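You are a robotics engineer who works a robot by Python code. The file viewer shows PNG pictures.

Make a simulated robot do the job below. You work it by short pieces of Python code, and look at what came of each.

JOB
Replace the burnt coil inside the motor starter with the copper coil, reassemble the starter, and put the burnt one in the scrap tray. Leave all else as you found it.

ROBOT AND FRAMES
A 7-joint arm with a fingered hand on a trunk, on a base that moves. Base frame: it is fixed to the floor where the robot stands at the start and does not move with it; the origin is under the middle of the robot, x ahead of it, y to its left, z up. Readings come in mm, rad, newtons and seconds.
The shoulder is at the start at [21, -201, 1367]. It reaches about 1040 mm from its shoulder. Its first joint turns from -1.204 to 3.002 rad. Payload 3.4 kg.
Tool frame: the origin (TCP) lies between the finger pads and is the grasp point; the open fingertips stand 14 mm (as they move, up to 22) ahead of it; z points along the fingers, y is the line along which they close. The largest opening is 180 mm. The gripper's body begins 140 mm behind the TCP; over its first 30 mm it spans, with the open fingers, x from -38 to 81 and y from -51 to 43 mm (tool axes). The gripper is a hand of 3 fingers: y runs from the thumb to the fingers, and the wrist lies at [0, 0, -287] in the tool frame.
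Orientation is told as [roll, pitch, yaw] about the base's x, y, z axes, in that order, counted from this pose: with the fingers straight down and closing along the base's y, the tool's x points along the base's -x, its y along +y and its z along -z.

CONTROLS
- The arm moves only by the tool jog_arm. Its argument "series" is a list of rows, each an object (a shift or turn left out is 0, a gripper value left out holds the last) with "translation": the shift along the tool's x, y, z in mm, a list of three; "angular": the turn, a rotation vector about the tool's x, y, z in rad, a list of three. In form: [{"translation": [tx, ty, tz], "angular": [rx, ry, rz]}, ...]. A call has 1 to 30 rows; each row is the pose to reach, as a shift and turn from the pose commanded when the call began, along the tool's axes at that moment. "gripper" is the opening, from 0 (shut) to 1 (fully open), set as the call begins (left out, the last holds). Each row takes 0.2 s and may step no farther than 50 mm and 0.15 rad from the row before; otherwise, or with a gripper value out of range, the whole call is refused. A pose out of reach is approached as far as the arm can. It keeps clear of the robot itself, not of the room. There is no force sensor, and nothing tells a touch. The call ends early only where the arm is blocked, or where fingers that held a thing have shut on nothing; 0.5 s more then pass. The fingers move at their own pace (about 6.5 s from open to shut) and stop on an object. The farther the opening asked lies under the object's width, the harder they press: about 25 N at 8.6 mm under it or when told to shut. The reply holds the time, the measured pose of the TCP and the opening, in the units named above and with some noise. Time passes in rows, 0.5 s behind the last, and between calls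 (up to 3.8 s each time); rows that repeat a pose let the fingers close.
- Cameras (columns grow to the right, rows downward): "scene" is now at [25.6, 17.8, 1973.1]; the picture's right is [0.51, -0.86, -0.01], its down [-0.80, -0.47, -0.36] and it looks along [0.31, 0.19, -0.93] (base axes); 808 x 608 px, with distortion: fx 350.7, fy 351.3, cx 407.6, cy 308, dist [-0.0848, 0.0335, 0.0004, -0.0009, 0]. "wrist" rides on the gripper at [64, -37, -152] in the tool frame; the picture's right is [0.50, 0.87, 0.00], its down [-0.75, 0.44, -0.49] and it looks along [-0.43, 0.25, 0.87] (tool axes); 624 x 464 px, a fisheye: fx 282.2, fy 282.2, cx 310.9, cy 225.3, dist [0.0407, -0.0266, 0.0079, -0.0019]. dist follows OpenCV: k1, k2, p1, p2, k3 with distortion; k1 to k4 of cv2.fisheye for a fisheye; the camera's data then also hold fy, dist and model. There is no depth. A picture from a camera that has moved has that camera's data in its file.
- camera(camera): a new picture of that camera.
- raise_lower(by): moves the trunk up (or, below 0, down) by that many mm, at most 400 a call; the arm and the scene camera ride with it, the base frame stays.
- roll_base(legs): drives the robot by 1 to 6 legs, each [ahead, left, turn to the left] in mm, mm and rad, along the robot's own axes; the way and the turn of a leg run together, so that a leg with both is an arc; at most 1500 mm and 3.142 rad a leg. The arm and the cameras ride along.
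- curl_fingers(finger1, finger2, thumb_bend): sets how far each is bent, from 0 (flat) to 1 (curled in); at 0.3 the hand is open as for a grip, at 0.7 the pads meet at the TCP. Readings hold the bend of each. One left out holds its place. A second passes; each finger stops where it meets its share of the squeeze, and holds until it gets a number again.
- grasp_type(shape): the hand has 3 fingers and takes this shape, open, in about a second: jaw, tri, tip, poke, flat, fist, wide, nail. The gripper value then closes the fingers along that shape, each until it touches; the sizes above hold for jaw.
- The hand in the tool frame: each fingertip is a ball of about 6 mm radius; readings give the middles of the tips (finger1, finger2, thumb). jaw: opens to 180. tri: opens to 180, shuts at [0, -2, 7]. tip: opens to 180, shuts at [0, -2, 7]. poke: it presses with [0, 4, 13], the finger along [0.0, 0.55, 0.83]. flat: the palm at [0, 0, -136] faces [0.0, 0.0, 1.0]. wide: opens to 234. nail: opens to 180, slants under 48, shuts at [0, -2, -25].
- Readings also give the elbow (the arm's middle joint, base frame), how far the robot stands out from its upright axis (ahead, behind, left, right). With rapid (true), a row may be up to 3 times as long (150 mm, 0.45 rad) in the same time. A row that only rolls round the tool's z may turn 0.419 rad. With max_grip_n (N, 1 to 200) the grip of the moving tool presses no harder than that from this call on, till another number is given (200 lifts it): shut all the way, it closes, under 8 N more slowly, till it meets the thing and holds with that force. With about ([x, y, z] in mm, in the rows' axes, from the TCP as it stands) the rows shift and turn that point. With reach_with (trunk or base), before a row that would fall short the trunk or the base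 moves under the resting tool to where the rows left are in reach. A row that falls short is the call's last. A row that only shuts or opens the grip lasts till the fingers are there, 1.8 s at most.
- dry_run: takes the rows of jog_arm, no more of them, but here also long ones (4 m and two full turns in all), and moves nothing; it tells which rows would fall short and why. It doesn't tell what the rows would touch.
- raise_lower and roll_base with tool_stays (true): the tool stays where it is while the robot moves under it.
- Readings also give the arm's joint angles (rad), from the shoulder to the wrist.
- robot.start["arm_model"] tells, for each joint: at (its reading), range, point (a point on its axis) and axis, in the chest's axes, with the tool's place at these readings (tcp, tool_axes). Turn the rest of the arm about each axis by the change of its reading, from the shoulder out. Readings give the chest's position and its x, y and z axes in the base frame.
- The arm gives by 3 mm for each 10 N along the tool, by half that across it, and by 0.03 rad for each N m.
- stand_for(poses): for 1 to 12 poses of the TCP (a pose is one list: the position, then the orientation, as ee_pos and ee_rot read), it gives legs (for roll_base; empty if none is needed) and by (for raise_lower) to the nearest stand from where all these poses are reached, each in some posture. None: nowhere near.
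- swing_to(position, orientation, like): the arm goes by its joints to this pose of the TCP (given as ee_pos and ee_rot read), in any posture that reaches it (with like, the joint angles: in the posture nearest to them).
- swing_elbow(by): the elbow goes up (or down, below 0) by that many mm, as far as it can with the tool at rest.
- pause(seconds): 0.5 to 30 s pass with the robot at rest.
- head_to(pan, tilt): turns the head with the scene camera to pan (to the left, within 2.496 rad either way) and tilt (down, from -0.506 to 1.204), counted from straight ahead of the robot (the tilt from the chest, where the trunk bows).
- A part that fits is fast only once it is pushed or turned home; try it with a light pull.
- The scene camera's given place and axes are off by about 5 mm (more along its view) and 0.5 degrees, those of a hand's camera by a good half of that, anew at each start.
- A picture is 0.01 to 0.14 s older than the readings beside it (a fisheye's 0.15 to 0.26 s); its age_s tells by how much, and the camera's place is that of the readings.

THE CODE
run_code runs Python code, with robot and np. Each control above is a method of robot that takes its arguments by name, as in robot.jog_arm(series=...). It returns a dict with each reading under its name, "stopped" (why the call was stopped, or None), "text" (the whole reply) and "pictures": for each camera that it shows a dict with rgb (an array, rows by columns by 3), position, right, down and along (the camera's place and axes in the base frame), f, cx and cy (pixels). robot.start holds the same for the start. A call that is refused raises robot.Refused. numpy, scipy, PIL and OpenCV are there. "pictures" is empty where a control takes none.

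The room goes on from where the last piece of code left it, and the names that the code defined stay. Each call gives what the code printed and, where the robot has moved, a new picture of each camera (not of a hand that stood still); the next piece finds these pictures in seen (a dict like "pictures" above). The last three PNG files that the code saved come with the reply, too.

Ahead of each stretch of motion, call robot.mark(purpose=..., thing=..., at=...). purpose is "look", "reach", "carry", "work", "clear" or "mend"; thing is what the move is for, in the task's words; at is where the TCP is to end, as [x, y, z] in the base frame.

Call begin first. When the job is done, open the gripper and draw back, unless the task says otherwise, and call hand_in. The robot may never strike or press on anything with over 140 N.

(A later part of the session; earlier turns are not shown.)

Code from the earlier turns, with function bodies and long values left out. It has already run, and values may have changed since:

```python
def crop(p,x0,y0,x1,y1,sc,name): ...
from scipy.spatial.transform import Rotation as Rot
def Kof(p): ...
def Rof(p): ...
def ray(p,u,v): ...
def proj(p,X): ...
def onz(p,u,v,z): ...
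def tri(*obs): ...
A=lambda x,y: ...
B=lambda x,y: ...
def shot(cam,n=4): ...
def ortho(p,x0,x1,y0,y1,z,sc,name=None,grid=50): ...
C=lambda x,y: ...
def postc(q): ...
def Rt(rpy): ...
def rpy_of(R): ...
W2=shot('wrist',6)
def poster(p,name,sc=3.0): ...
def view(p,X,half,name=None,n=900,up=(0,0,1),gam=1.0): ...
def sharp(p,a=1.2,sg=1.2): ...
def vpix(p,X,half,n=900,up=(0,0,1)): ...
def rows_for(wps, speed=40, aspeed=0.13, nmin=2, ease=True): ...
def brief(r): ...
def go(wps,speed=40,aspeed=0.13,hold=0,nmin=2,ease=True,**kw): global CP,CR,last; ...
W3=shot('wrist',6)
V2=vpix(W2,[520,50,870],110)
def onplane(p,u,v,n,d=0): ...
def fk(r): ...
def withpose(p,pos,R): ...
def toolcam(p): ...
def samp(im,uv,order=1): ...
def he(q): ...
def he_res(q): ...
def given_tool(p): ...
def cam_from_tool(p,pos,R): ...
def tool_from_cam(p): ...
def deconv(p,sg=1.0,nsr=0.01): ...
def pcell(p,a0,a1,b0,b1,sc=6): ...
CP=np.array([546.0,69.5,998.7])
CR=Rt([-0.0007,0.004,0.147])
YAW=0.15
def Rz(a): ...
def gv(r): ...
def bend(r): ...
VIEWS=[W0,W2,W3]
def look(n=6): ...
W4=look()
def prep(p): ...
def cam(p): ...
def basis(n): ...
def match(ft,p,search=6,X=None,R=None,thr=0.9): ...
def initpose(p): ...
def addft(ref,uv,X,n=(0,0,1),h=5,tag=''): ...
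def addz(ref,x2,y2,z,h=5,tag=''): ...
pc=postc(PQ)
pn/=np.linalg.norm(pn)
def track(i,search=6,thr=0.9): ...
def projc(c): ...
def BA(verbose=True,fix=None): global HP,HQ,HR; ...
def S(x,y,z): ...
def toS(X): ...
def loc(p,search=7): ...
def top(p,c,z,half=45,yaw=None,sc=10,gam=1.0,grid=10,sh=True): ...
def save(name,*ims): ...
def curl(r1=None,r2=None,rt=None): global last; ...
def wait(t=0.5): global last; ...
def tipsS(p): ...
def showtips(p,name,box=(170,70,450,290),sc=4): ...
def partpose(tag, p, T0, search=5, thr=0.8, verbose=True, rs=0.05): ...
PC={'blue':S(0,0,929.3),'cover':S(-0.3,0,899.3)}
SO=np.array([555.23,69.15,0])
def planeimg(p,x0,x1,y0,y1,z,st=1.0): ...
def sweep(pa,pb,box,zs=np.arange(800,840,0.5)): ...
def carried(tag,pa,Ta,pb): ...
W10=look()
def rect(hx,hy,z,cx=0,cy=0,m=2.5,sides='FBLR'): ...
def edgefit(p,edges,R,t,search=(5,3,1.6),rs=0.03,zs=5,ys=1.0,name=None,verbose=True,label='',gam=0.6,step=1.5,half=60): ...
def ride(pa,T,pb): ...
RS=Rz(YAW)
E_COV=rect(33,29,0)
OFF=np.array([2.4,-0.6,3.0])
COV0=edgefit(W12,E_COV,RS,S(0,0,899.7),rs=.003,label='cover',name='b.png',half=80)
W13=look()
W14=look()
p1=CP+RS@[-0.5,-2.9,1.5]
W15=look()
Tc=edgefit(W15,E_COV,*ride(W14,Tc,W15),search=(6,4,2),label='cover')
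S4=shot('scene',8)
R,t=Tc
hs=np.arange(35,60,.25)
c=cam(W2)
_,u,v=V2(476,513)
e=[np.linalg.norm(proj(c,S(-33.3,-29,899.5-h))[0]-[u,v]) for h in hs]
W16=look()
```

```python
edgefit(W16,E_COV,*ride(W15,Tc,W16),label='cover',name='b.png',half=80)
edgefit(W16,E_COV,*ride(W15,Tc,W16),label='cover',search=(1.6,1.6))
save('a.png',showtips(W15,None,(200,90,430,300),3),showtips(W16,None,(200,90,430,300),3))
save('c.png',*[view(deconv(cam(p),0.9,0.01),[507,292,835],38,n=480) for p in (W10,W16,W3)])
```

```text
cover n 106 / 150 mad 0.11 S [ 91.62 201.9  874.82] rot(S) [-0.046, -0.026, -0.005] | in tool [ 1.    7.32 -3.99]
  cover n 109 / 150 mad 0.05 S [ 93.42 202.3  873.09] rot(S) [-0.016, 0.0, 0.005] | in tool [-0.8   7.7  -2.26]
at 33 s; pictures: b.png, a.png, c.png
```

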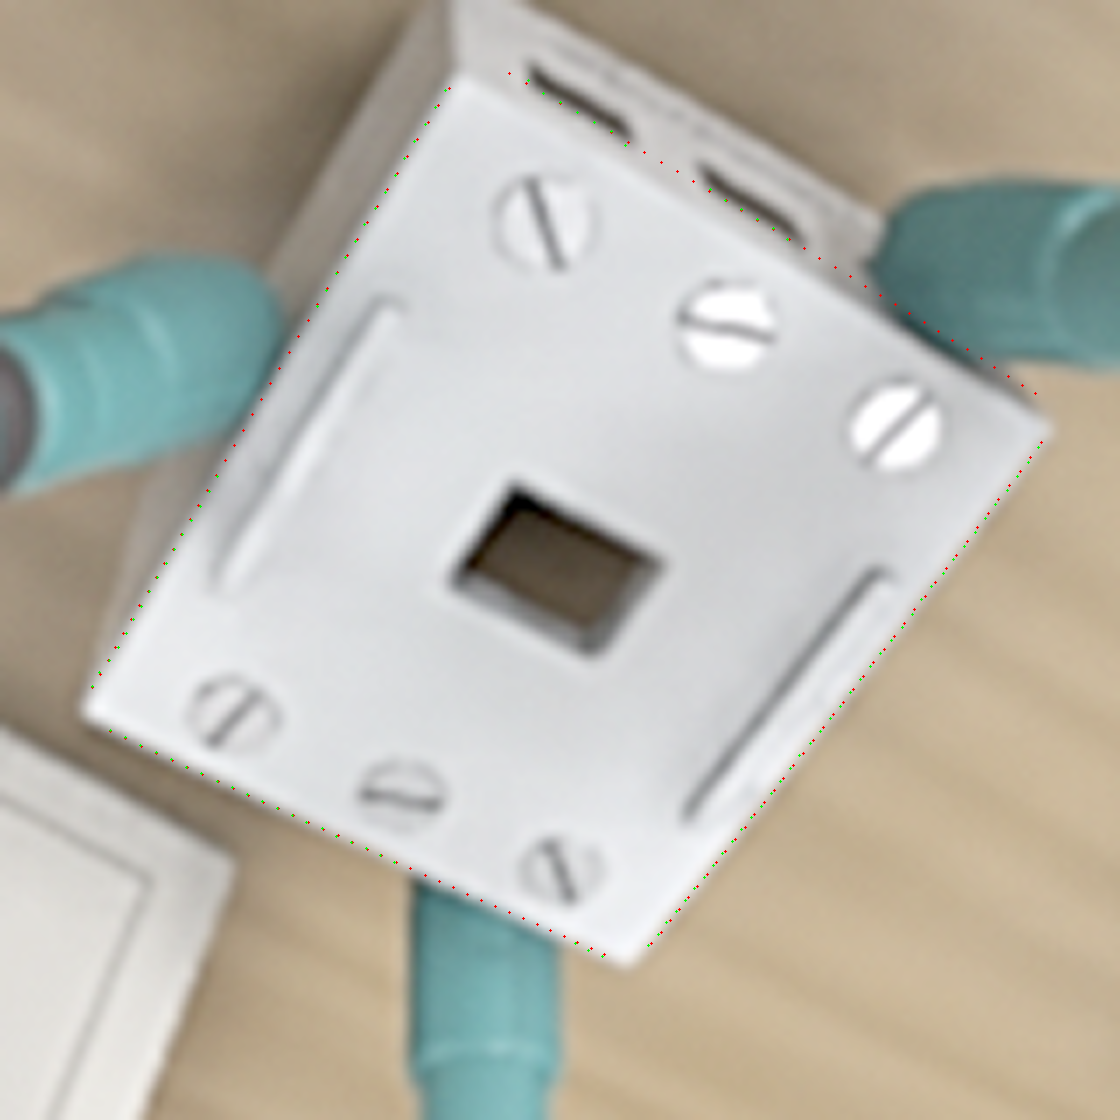

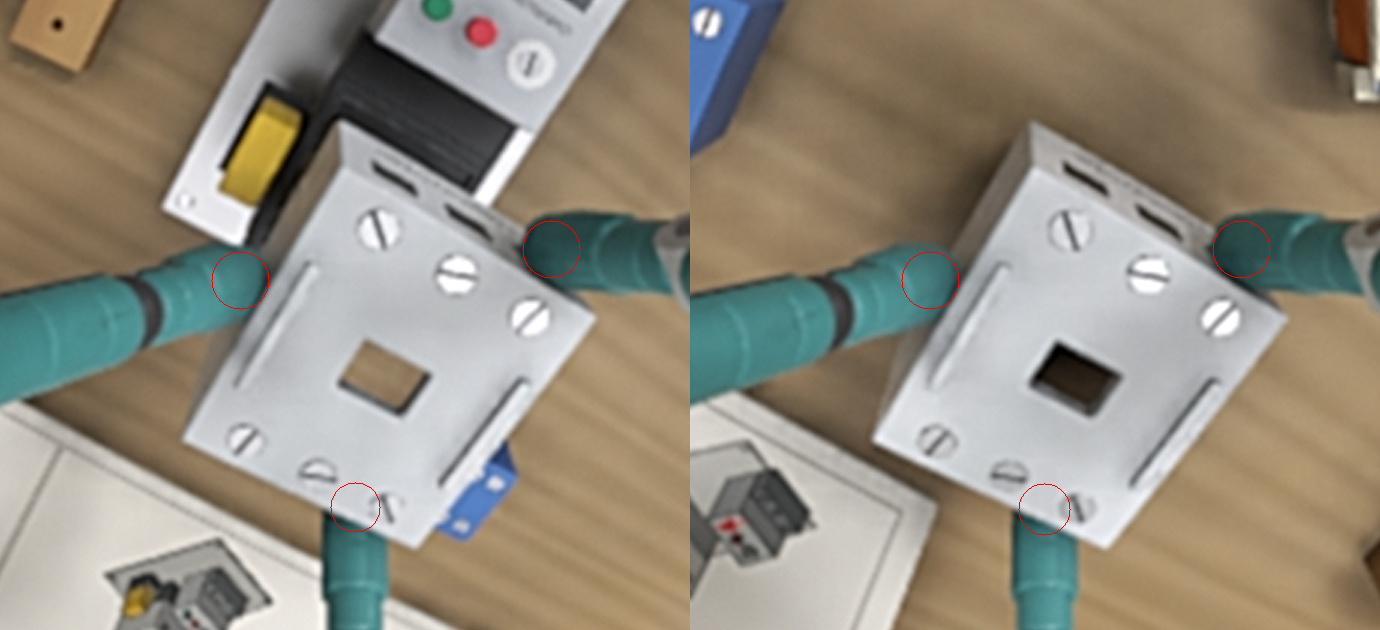

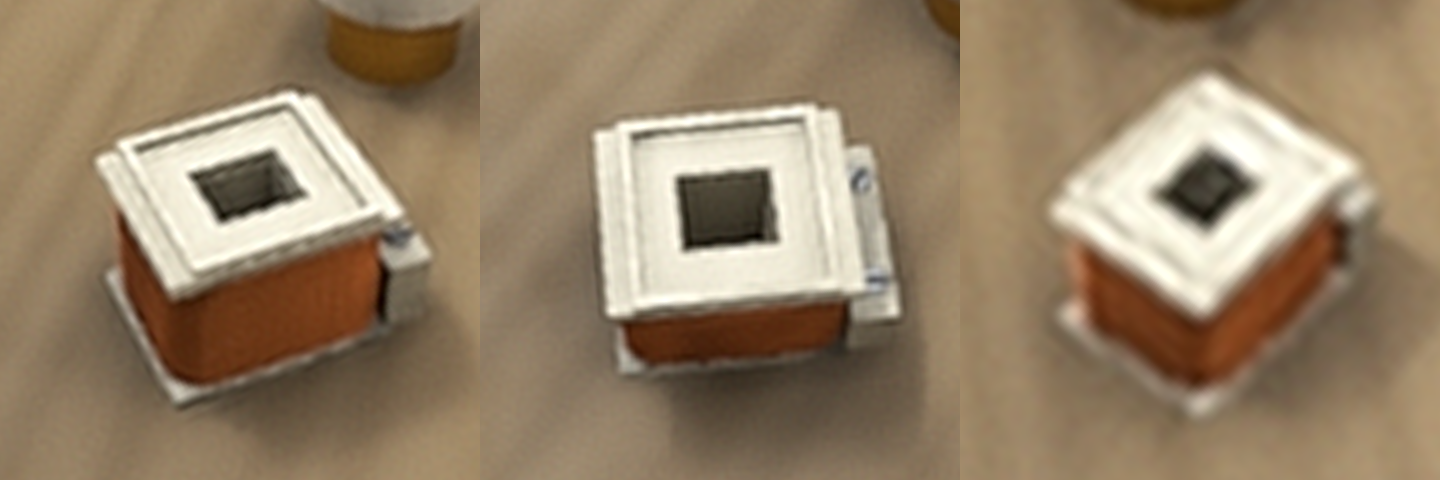

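```python
go([(CP+[0,0,-8.3],CR)],speed=3,hold=2)
W17=look(); loc(W17); Tc17=edgefit(W17,E_COV,*ride(W15,Tc,W17),search=(2.5,1.6,1.6),label='cover')
if Tc17[1][2]<868 and np.abs(Rot.from_matrix(RS.T@Tc17[0]).as_rotvec()[:2]).max()<0.06:
    robot.mark(purpose="clear",thing="grey cover of the motor starter",at=[618,275,920])
    curl(54,54,44)
    robot.mark(purpose="reach",thing="orange carrier of the motor starter",at=S(0,0,900).tolist())
    go([(CP+[0,0,40],CR),([600,220,940],YAW),(S(0,0,940)-OFF,YAW)],speed=32,hold=3)
    W18=look(); loc(W18); crop(sharp(W18),0,0,624,464,2,'a.png'); view(deconv(cam(W18),.9,.01),S(0,0,865),50,'b.png',gam=.6,up=(1,.15,0))
```

```text
t 35.0 stopped None | cmd [616.  275.  859.7] [0.002, 0.004, 0.15] | pos [615.9, 273.7, 863.4] [0.001, -0.002, 0.155] | open 46.9 [0.53, 0.54, 0.62] [[36.8, 24.2, 8.3], [-36.6, 22.2, 7.2], [0.0, -25.8, 7.4]]
   ! joints allow a turn about the tool's z of: [4.363, -2.443]
view 16 given tool [616.3  274.42 862.64] [0.0007, -0.0002, 0.1578]
 loc n 19 med 0.08 tool [617.21 274.91 863.09] [0.0016, -0.0009, 0.1588] S [ 92.04 194.19 863.09] | tool-cmd [ 1.21 -0.09  3.39] | vs given [0.92 0.49 0.45]
  cover n 109 / 150 mad 0.06 S [ 92.76 201.89 865.28] rot(S) [-0.013, 0.001, 0.005] | in tool [-0.79  7.7  -2.18]
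t 35.9 stopped None | cmd [616.  275.  859.7] [0.002, 0.004, 0.15] | pos [616.2, 273.3, 863.7] [0.003, -0.002, 0.155] | open 73.2 [0.48, 0.48, 0.53] [[49.5, 28.2, 6.5], [-48.7, 28.8, 7.3], [0.2, -44.9, 6.8]]
t 38.6 stopped None | cmd [552.83  69.75 937.  ] [0.0, 0.0, 0.15] | pos [554.3, 67.9, 940.4] [0.003, -0.002, 0.155] | open 72.7 [0.48, 0.48, 0.53] [[49.5, 28.2, 6.5], [-48.7, 28.8, 7.3], [0.3, -45.1, 8.4]]
   ! joints allow a turn about the tool's z of: [3.84, -2.443]
view 17 given tool [555.26  67.73 940.14] [0.002, -0.0025, 0.1569]
 loc n 52 med 0.04 tool [555.1   68.81 940.4 ] [0.003, -0.0023, 0.1563] S [ -0.18  -0.32 940.4 ] | tool-cmd [ 2.27 -0.94  3.4 ] | vs given [-0.17  1.08  0.27]
at 39 s; pictures: scene, wrist, a.png, b.png
```

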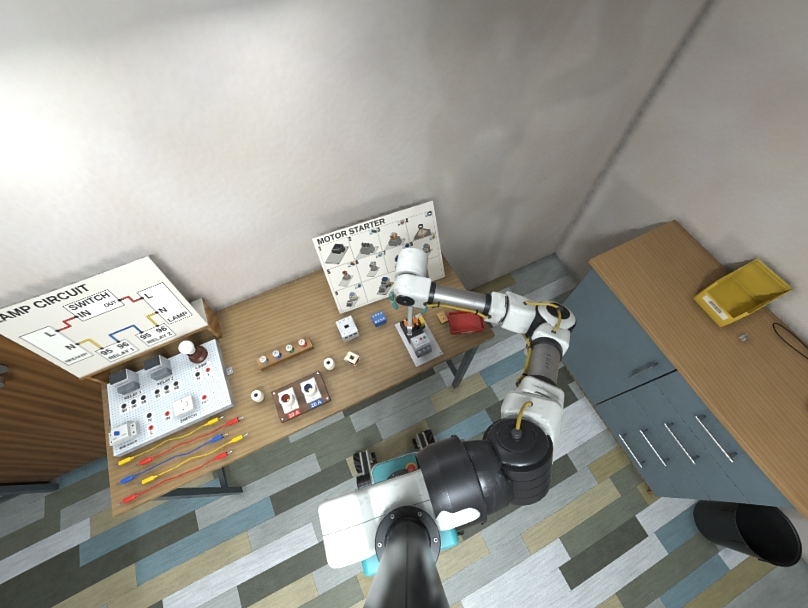

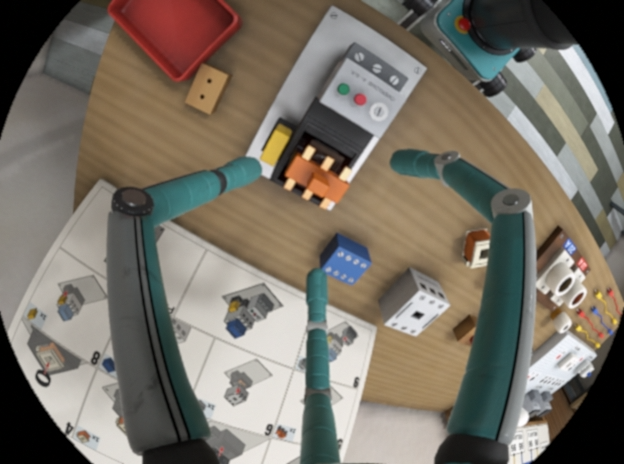

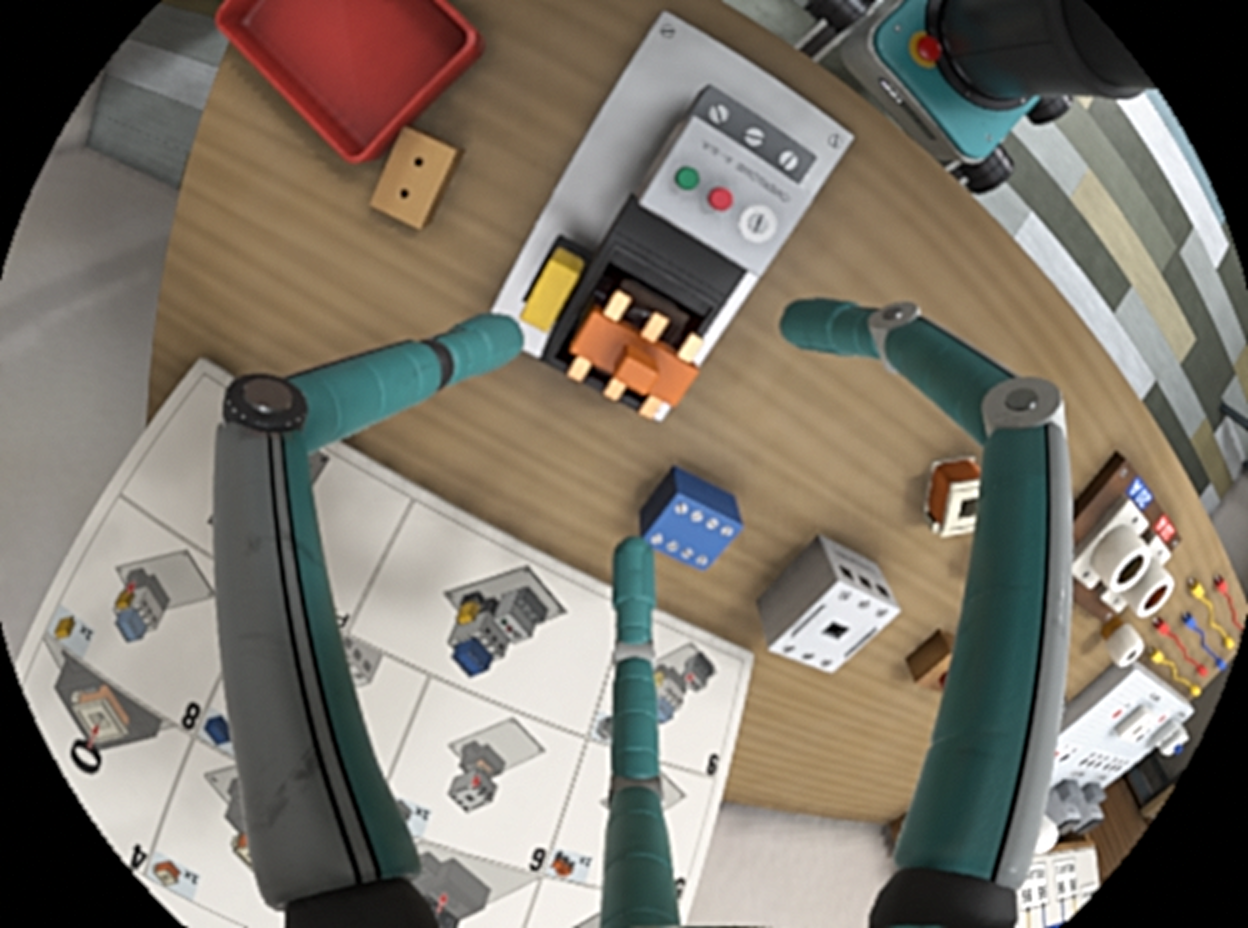

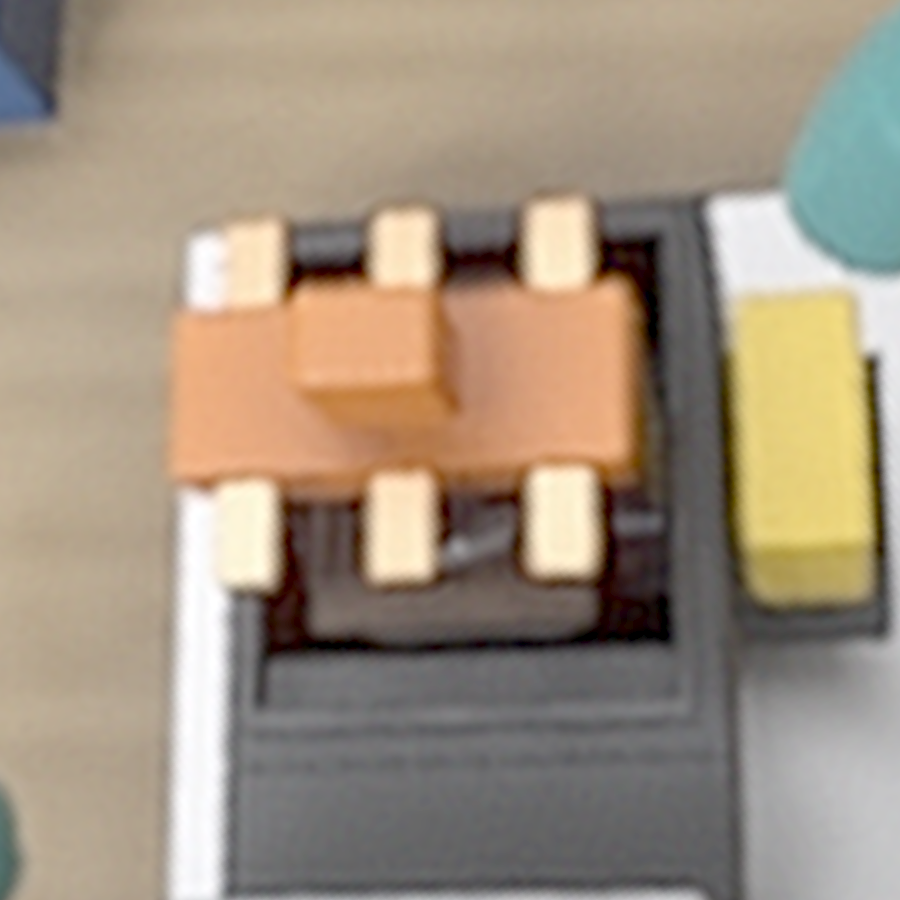

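```python
W18['rgb']=shot('wrist',20)['rgb']; W18.pop('g'); prep(W18)
save('a.png',top(W18,SO,907,40,sc=9,gam=.7),top(W18,SO,885,40,sc=9,gam=.7))
save('b.png',top(W18,SO,858,40,sc=9,gam=.45),top(W18,SO,853,40,sc=9,gam=.45))
S5=shot('scene',12)
# poster cell 5 from nearer views
for p in (W16,W17): pass
save('c.png',view(deconv(S5,0.7,0.01),S(-3,0,880),55,n=500,gam=.6),view(deconv(cam(W16),.9,.008),onplane(cam(W16),84,402,pn,pn@pc[0]),16,n=500),view(deconv(cam(W4),.9,.008),onplane(cam(W4),296,398,pn,pn@pc[0]),32,n=500))
```

```text
at 39 s; pictures: a.png, b.png, c.png
```

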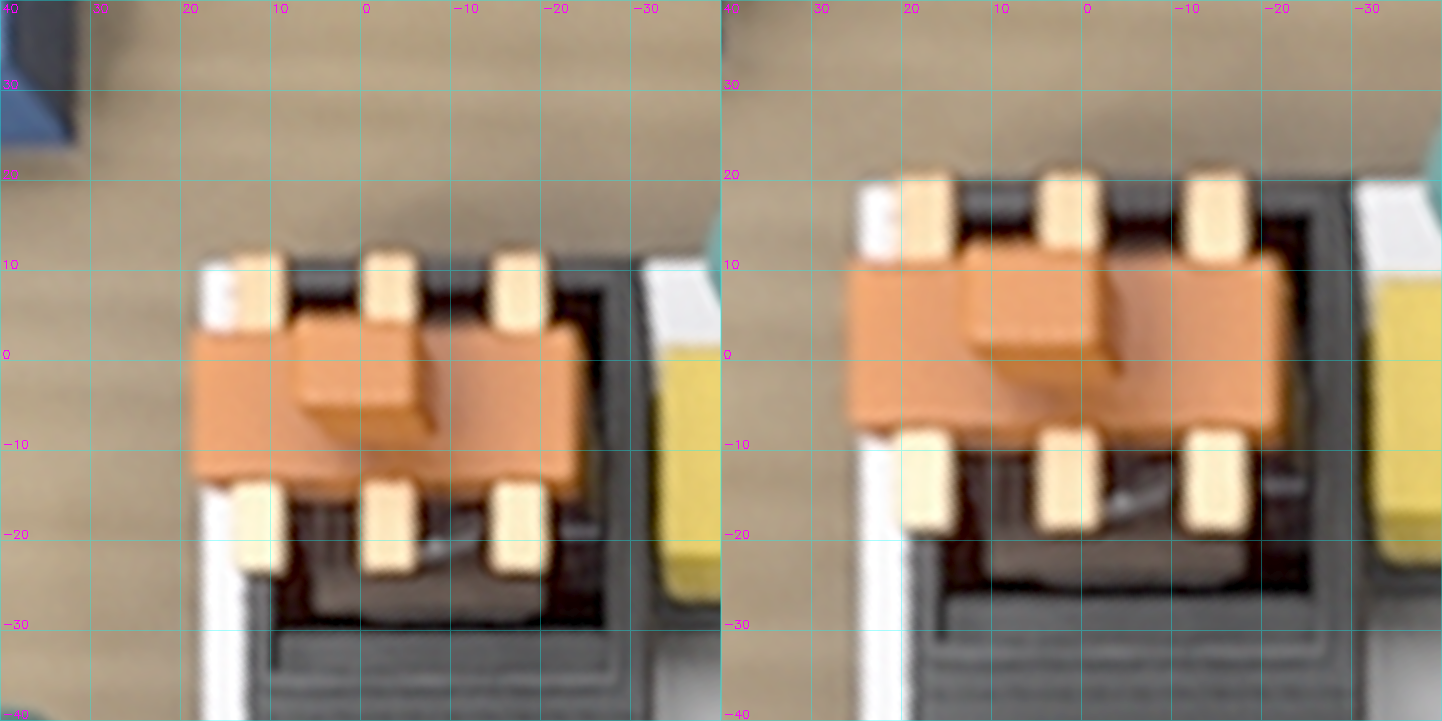

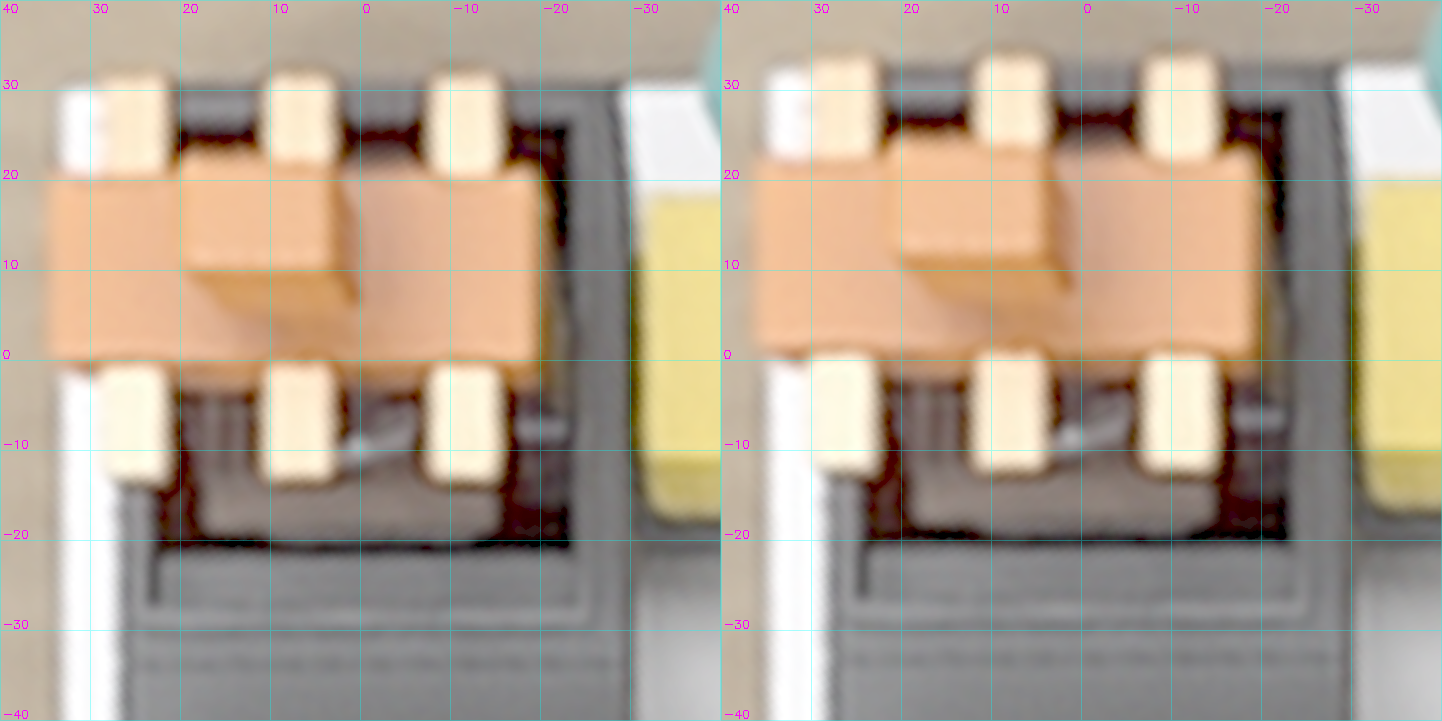

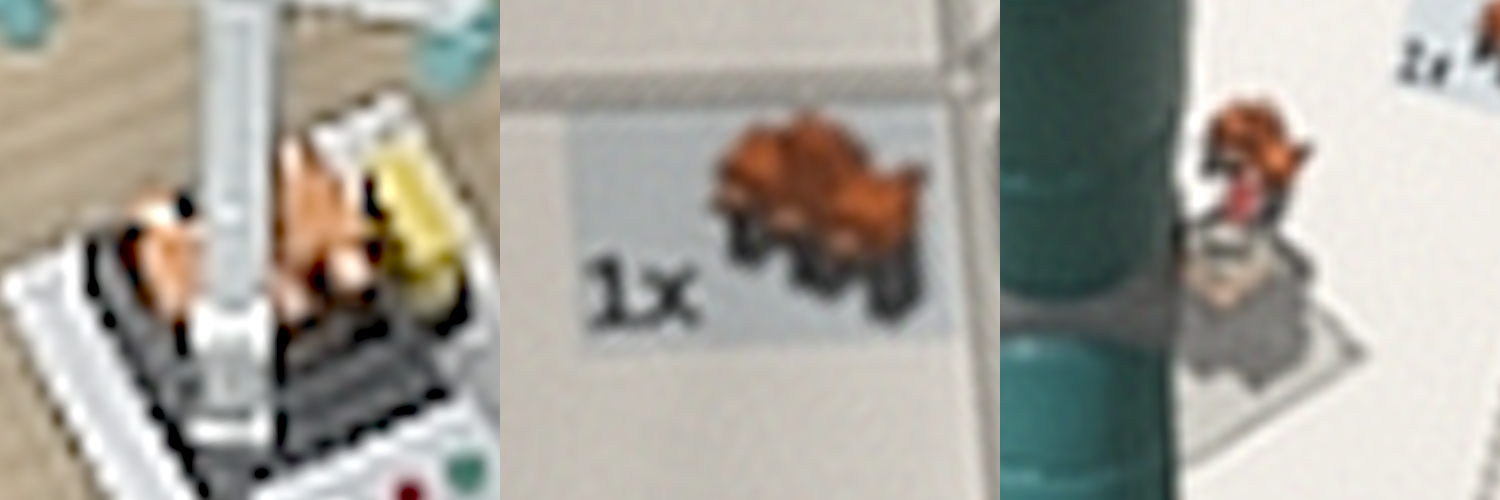

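```python
curl(20,20,60)
robot.mark(purpose="reach",thing="orange carrier of the motor starter",at=S(0,25,894).tolist())
OFF=np.array([2.1,-0.4,3.1])
go([(S(-0.2,25,925)-OFF,[0,0.002,YAW]),(S(-0.2,25,894.3)-OFF,[0,0.002,YAW])],speed=12,hold=3,max_grip_n=8)
W19=look(12); loc(W19); print(tipsS(W19)); showtips(W19,'a.png')
save('b.png',top(W19,SO,891.5,40,sc=9,gam=.7),top(W18,SO,891.5,40,sc=9,gam=.7))
```

```text
t 39.8 stopped None | cmd [552.83  69.75 937.  ] [0.0, 0.0, 0.15] | pos [554.4, 68.0, 940.4] [0.003, -0.002, 0.155] | open 58.7 [0.63, 0.63, 0.46] [[18.7, 10.8, 7.1], [-18.4, 10.9, 6.2], [-0.5, -59.4, 7.9]]
t 41.6 stopped None | cmd [549.2   94.24 891.2 ] [0.0, 0.002, 0.15] | pos [549.8, 92.0, 897.2] [0.003, -0.002, 0.155] | open 58.7 [0.63, 0.63, 0.46] [[18.7, 10.8, 7.1], [-18.4, 10.9, 6.2], [-0.5, -59.4, 7.9]]
   ! joints allow a turn about the tool's z of: [3.84, -2.443]
view 18 given tool [550.77  92.71 895.46] [0.0014, -0.0002, 0.1559]
 loc n 35 med 0.04 tool [551.64  94.49 894.66] [0.002, -0.0004, 0.1568] S [  0.24  25.59 894.66] | tool-cmd [2.44 0.25 3.46] | vs given [ 0.87  1.78 -0.8 ]
[[-18.53  36.28 887.57]
 [ 18.56  36.63 888.49]
 [  1.14 -33.78 886.64]]
at 42 s; pictures: scene, wrist, a.png, b.png
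```

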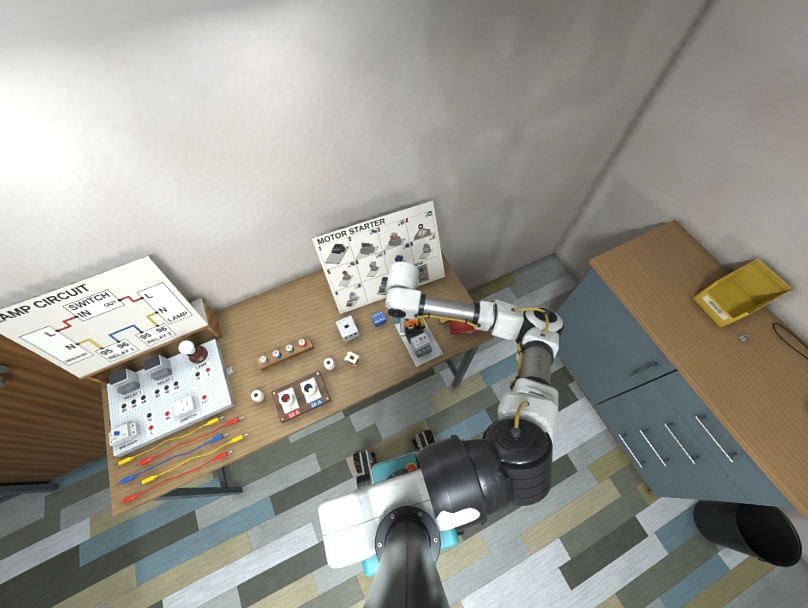

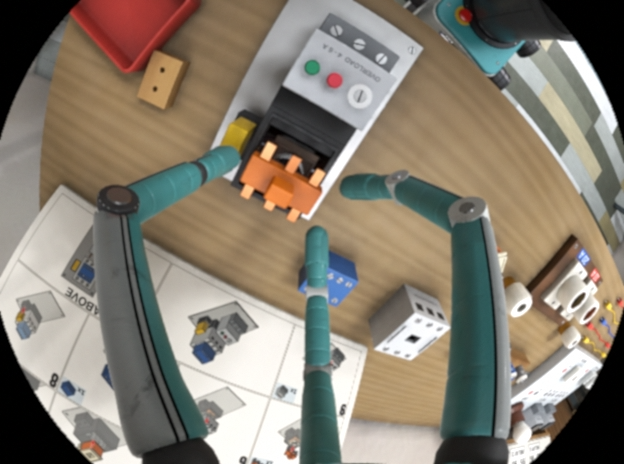

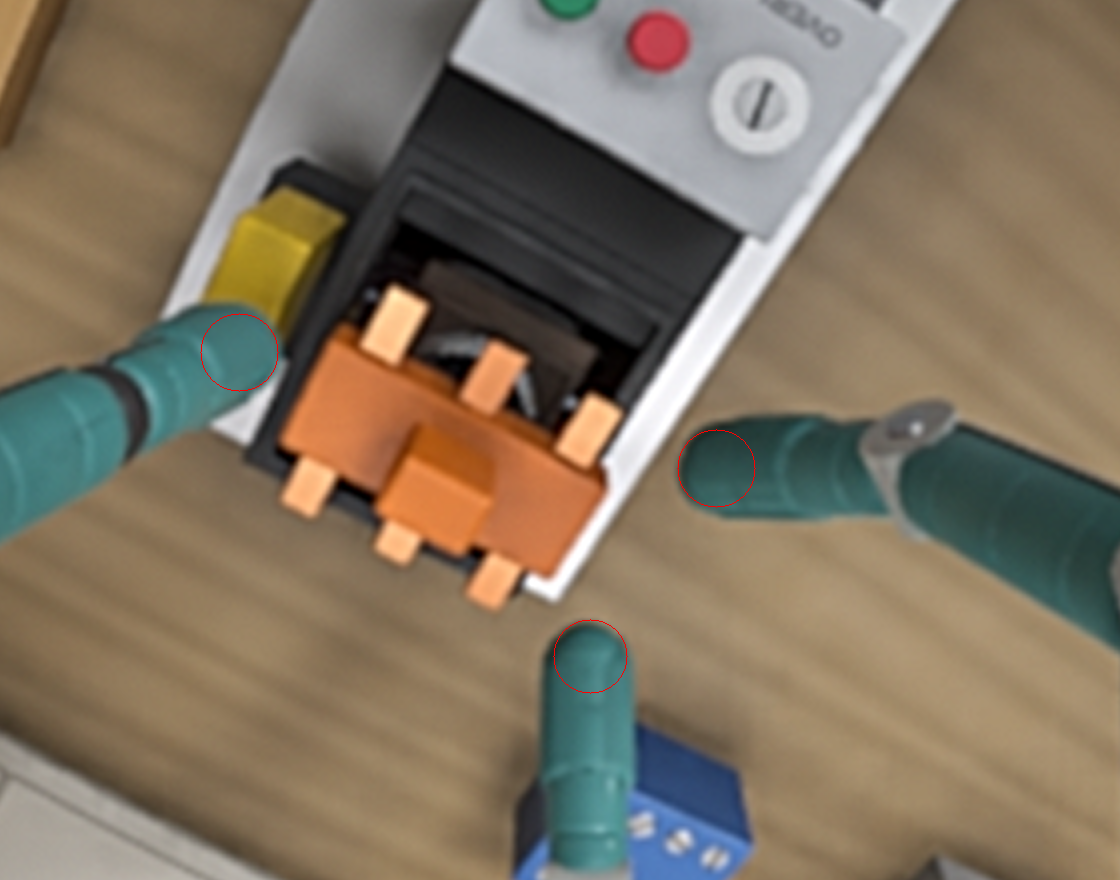

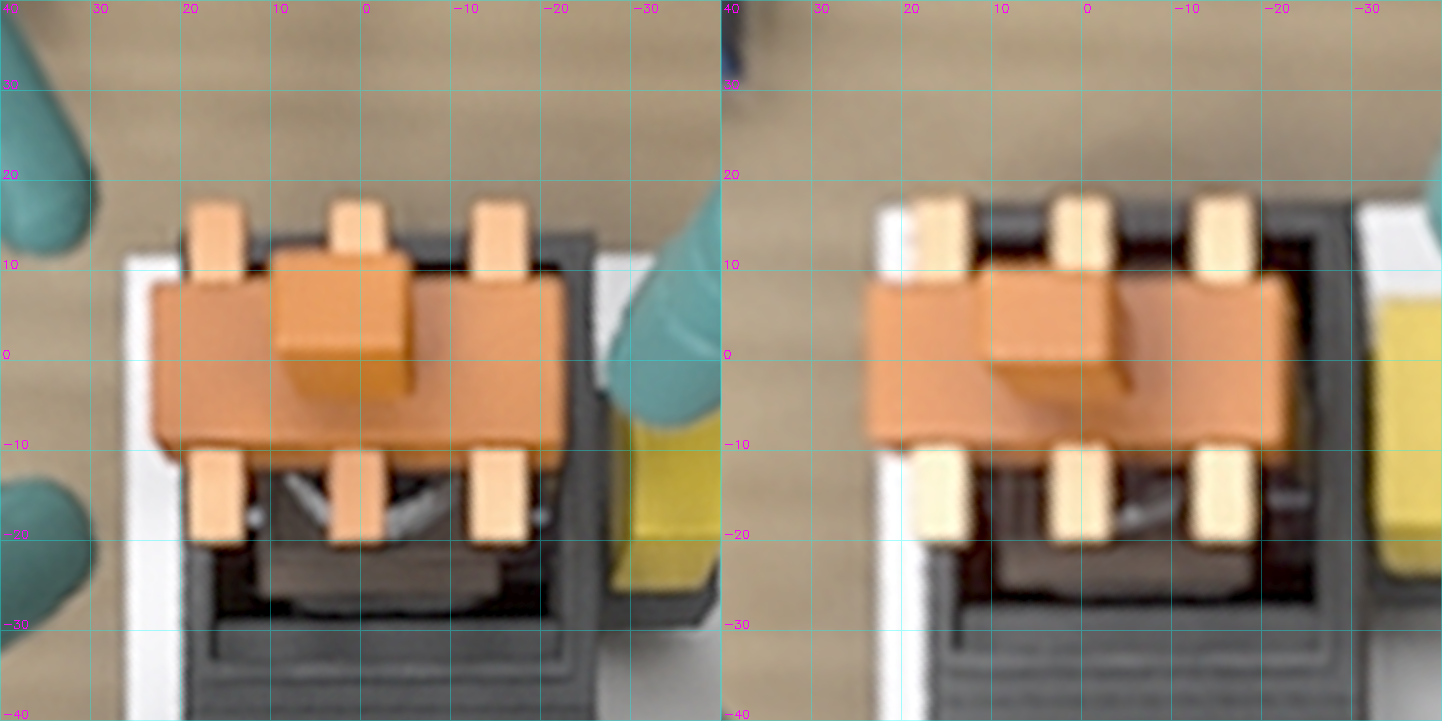

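```python
def seg(a,b): return np.array([a,b],float)
E_CAR=rect(5,7,15.5,m=1.3)+rect(9,23,0,sides='LR',m=1.5)+[seg((9,-22,0),(9,-9,0)),seg((9,13,0),(9,22,0))]
for y in (-16,0,16):
    for sx in (-1,1):
        E_CAR+=[seg((sx*19.2,y-2,-3),(sx*19.2,y+2,-3))]+[seg((sx*(11 if sx<0 else 15),y+d,-3),(sx*18,y+d,-3)) for d in (-3.15,3.15)]
edgefit(W18,E_CAR,RS,S(0,0.5,891.5),search=(2.5,1.6,1.6),label='carrier')
CAR0=edgefit(W19,E_CAR,RS,S(0,0.5,891.5),search=(2.5,1.6,1.6),label='carrier',name='b.png')
curl(6,6,49)
wait(0.5)
W20=look(); loc(W20); print(tipsS(W20)); showtips(W20,'a.png'); Tk=edgefit(W20,E_CAR,*CAR0,search=(4,2.5,1.6),label='carrier')
```

```text
carrier n 101 / 104 mad 0.17 S [ -0.94   0.17 894.14] rot(S) [-0.03, 0.009, -0.003] | in tool [ 0.85  0.36 46.26]
  carrier n 99 / 104 mad 0.2 S [ -0.17   0.61 891.61] rot(S) [-0.026, -0.002, -0.005] | in tool [  0.58 -24.99   3.  ]
t 43.0 stopped None | cmd [549.2   94.24 891.2 ] [0.0, 0.002, 0.15] | pos [549.8, 91.9, 897.3] [0.001, -0.002, 0.155] | open 41.7 [0.7, 0.7, 0.5] [[6.2, 3.9, 6.0], [-6.3, 3.8, 7.4], [0.2, -52.1, 7.5]]
t 43.5 stopped None | cmd [549.2   94.24 891.2 ] [0.0, 0.002, 0.15] | pos [549.7, 92.2, 897.1] [0.003, -0.002, 0.155] | open 40.9 [0.7, 0.7, 0.49] [[6.1, 3.9, 7.1], [-5.1, 2.7, 7.8], [0.0, -52.6, 6.5]]
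view 19 given tool [550.73  92.99 895.37] [0.0019, -0.0, 0.156]
 loc n 35 med 0.04 tool [551.51  94.63 894.81] [0.0021, -0.0007, 0.1567] S [  0.13  25.75 894.81] | tool-cmd [2.31 0.39 3.61] | vs given [ 0.78  1.64 -0.56]
[[ -5.99  29.63 887.72]
 [  5.22  28.5  887.02]
 [  0.49 -26.83 888.2 ]]
  carrier n 80 / 104 mad 0.26 S [ -0.71   1.35 892.43] rot(S) [-0.025, -0.003, 0.004] | in tool [  1.01 -24.41   2.33]
at 43 s; pictures: scene, wrist, b.png, a.png
```

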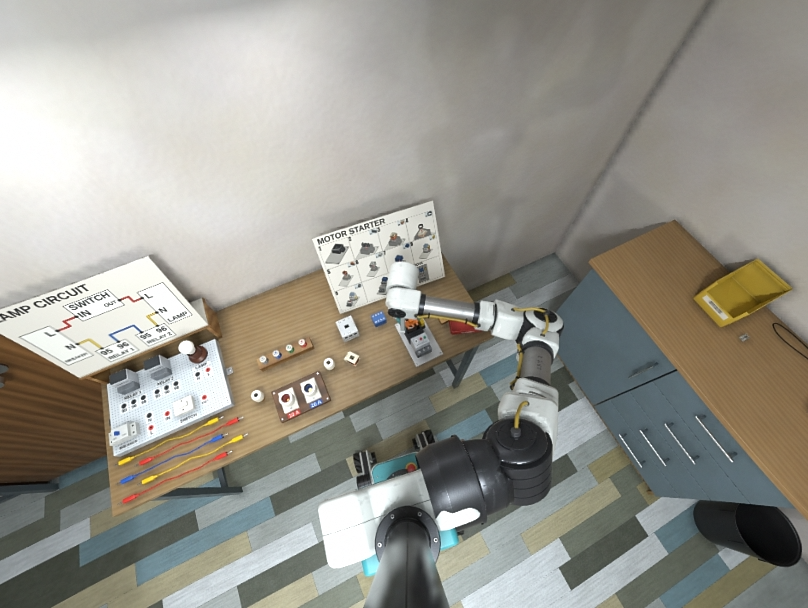

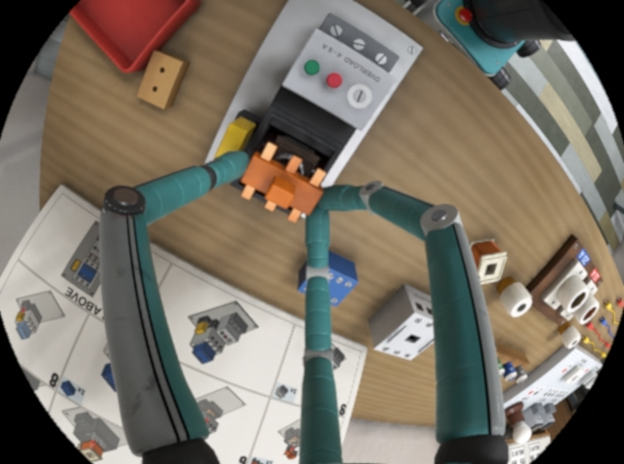

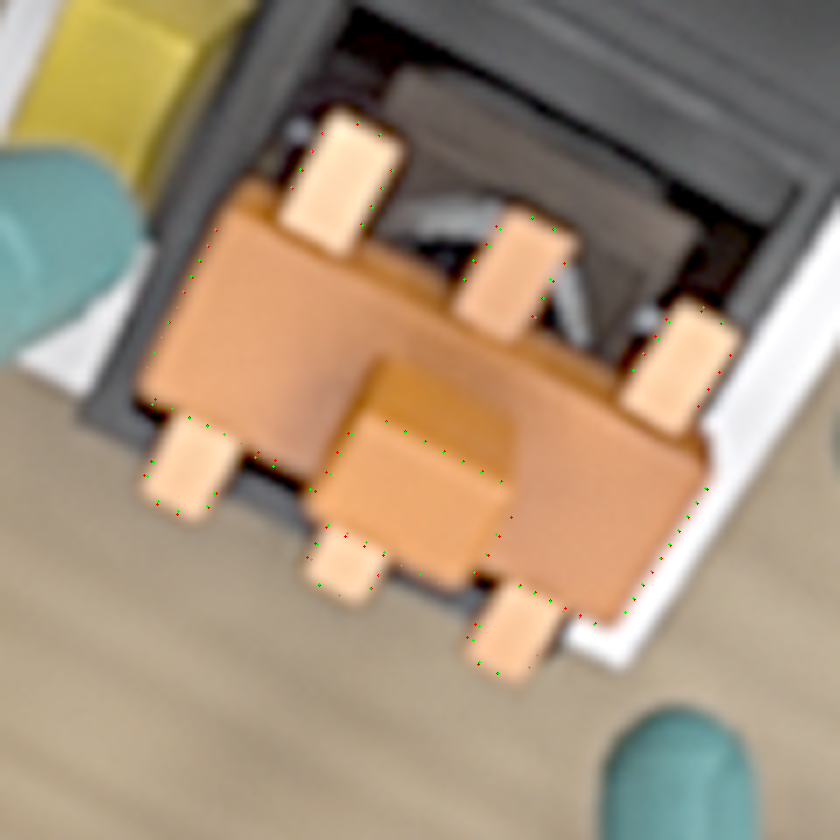

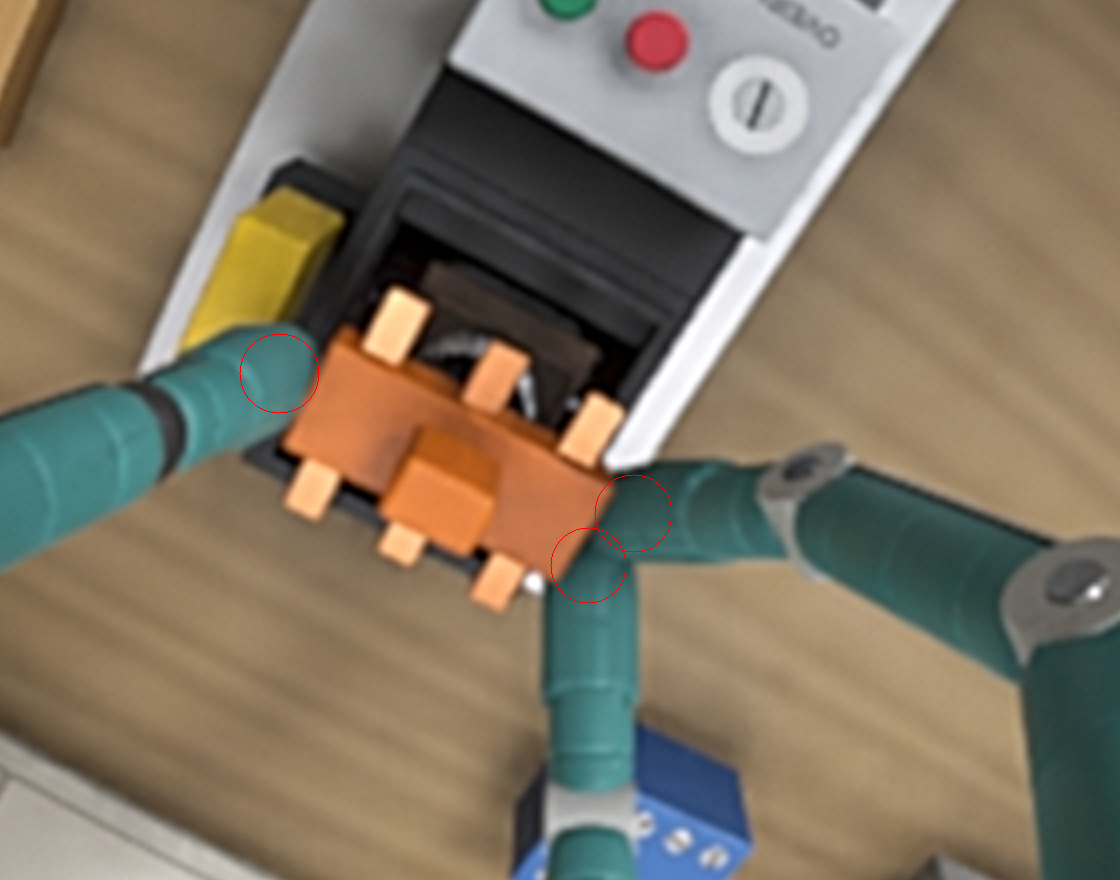

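```python
def idx(p): return [k for k,q in enumerate(VIEWS) if q is p][0]
def addpart(tag,p,Xs,h,n=(0,0,1)):
    for X in Xs:
        f=addft(idx(p),proj(cam(p),X)[0],X,n=n,h=h,tag=tag); f['on']=False
PC['car']=S(0,0.5,891.5)
addpart('car',W19,[S(sx*17.5,y+0.5,888.5) for sx in(-1,1) for y in(-16,0,16)],5)
addpart('car',W19,[S(-5,7.5,907),S(-5,-6.5,907),S(5,7.5,907),S(5,-6.5,907)],3)
I3=np.eye(3)
Tk=partpose('car',W20,(I3,np.zeros(3)))
robot.mark(purpose="carry",thing="orange carrier of the motor starter",at=[520,205,852])
go([(CP+[0,0,14],CR)],speed=3,ease=False)
go([(CP+[0,0,26],CR)],speed=8,hold=2)
W21=look(12); loc(W21); Tk21=partpose('car',W21,carried('car',W20,Tk,W21))
S5=shot('scene',12)
save('a.png',view(deconv(cam(W21),.9,.01),S(0,0,890),45,n=700,gam=.5,up=(1,.15,0)),view(deconv(S5,0.7,0.01),S(-3,0,900),55,n=700,gam=.6))
```

```text
car n 10 rms 0.15 S [ -0.14   1.15 891.56] rot(S) [-0.004, -0.003, 0.009] | in tool [  0.44 -24.61   3.2 ]
t 44.8 stopped None | cmd [549.2   94.24 905.2 ] [0.0, 0.002, 0.15] | pos [549.4, 91.6, 908.4] [0.003, -0.002, 0.155] | open 40.9 [0.7, 0.7, 0.49] [[6.1, 3.9, 7.1], [-5.1, 2.7, 7.8], [0.0, -52.6, 6.5]]
   ! joints allow a turn about the tool's z of: [3.84, -2.443]
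t 46.3 stopped None | cmd [549.2   94.24 931.2 ] [0.0, 0.002, 0.15] | pos [550.1, 92.3, 933.8] [0.003, -0.002, 0.155] | open 40.9 [0.7, 0.7, 0.49] [[6.1, 3.9, 7.1], [-5.1, 2.7, 7.8], [0.0, -52.6, 6.5]]
   ! joints allow a turn about the tool's z of: [3.665, -2.443]
view 20 given tool [550.66  93.31 933.69] [0.0016, -0.0004, 0.1568]
 loc n 45 med 0.03 tool [551.51  94.21 932.91] [0.0022, -0.0014, 0.1569] S [  0.07  25.33 932.91] | tool-cmd [ 2.32 -0.03  1.71] | vs given [ 0.85  0.9  -0.78]
  car n 7 rms 0.13 S [ -0.11   0.32 929.5 ] rot(S) [-0.006, -0.005, 0.015] | in tool [  0.36 -25.02   3.35]
at 46 s; pictures: scene, wrist, a.png
```

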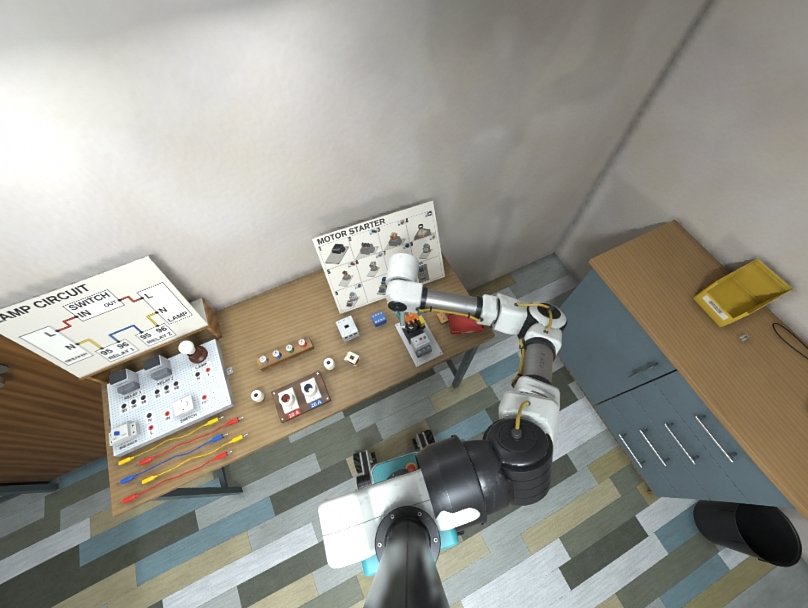

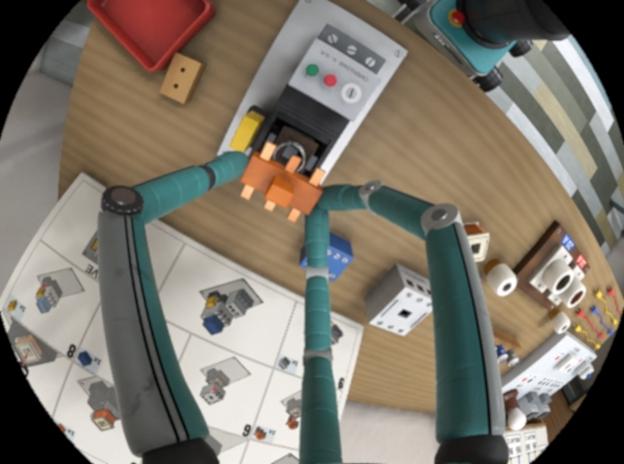

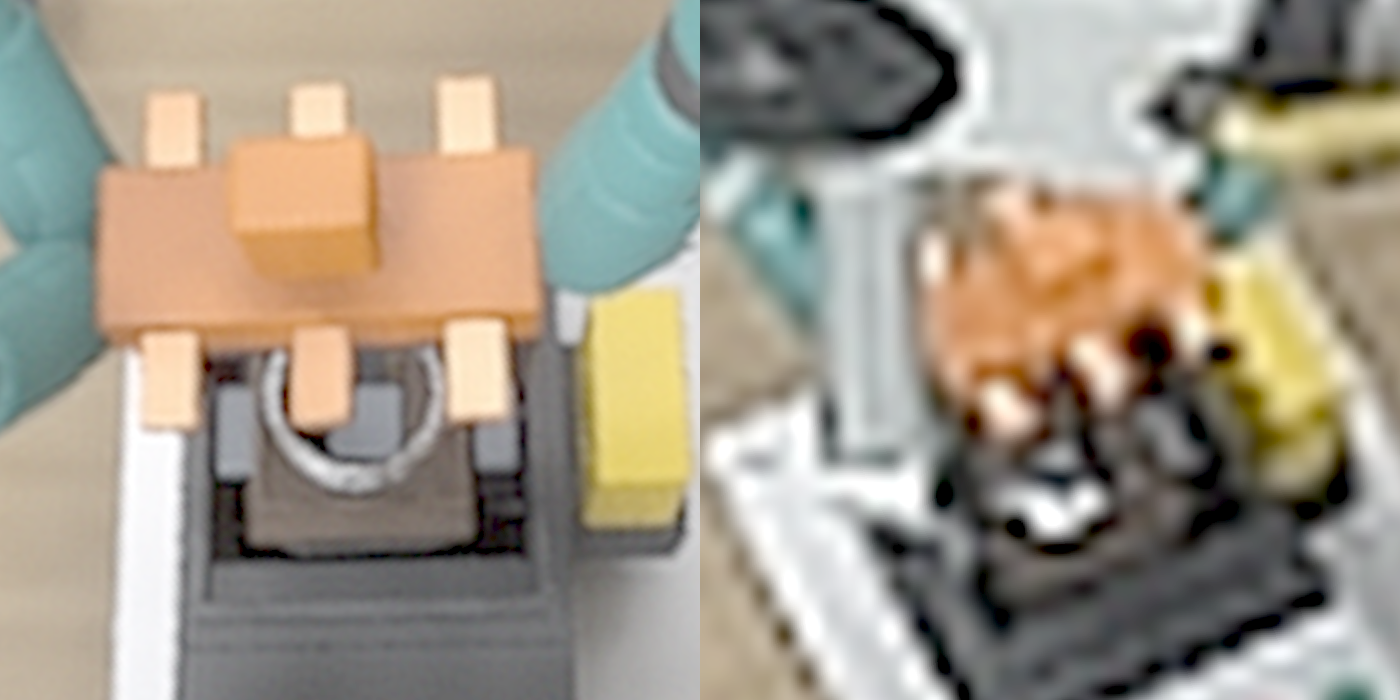

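```python
go([([535,150,925],CR),([518,200,895],CR),([515,203,875],CR),([515,203,852.5],[0,0.004,YAW])],speed=24,hold=3)
W22=look(12); loc(W22); Tk22=partpose('car',W22,carried('car',W21,Tk21,W22),thr=.7)
save('a.png',top(W21,SO,859,35,sc=10,gam=.5),view(deconv(cam(W22),.9,.01),[520,178,840],40,n=701,gam=.6,up=(1,.15,0)))
view(deconv(cam(W22),.9,.01),S(0,0,855),45,'b.png',gam=.5)
```

```text
t 48.6 stopped None | cmd [515.  203.  852.5] [-0.0, 0.004, 0.15] | pos [516.8, 199.5, 856.8] [0.003, -0.002, 0.155] | open 40.6 [0.7, 0.7, 0.49] [[6.1, 2.2, 7.6], [-5.1, 2.7, 7.8], [0.0, -52.6, 6.5]]
   ! joints allow a turn about the tool's z of: [3.84, -2.793]
view 21 given tool [516.82 200.95 855.79] [0.002, -0.0002, 0.1566]
 loc n 16 med 0.04 tool [517.62 201.59 855.39] [0.0021, 0.0002, 0.1564] S [-17.4  136.57 855.39] | tool-cmd [ 2.62 -1.41  2.89] | vs given [ 0.79  0.64 -0.4 ]
  car n 10 rms 0.13 S [-17.9  111.46 852.83] rot(S) [-0.007, 0.006, 0.012] | in tool [  0.66 -25.11   2.5 ]
at 49 s; pictures: scene, wrist, a.png, b.png
```

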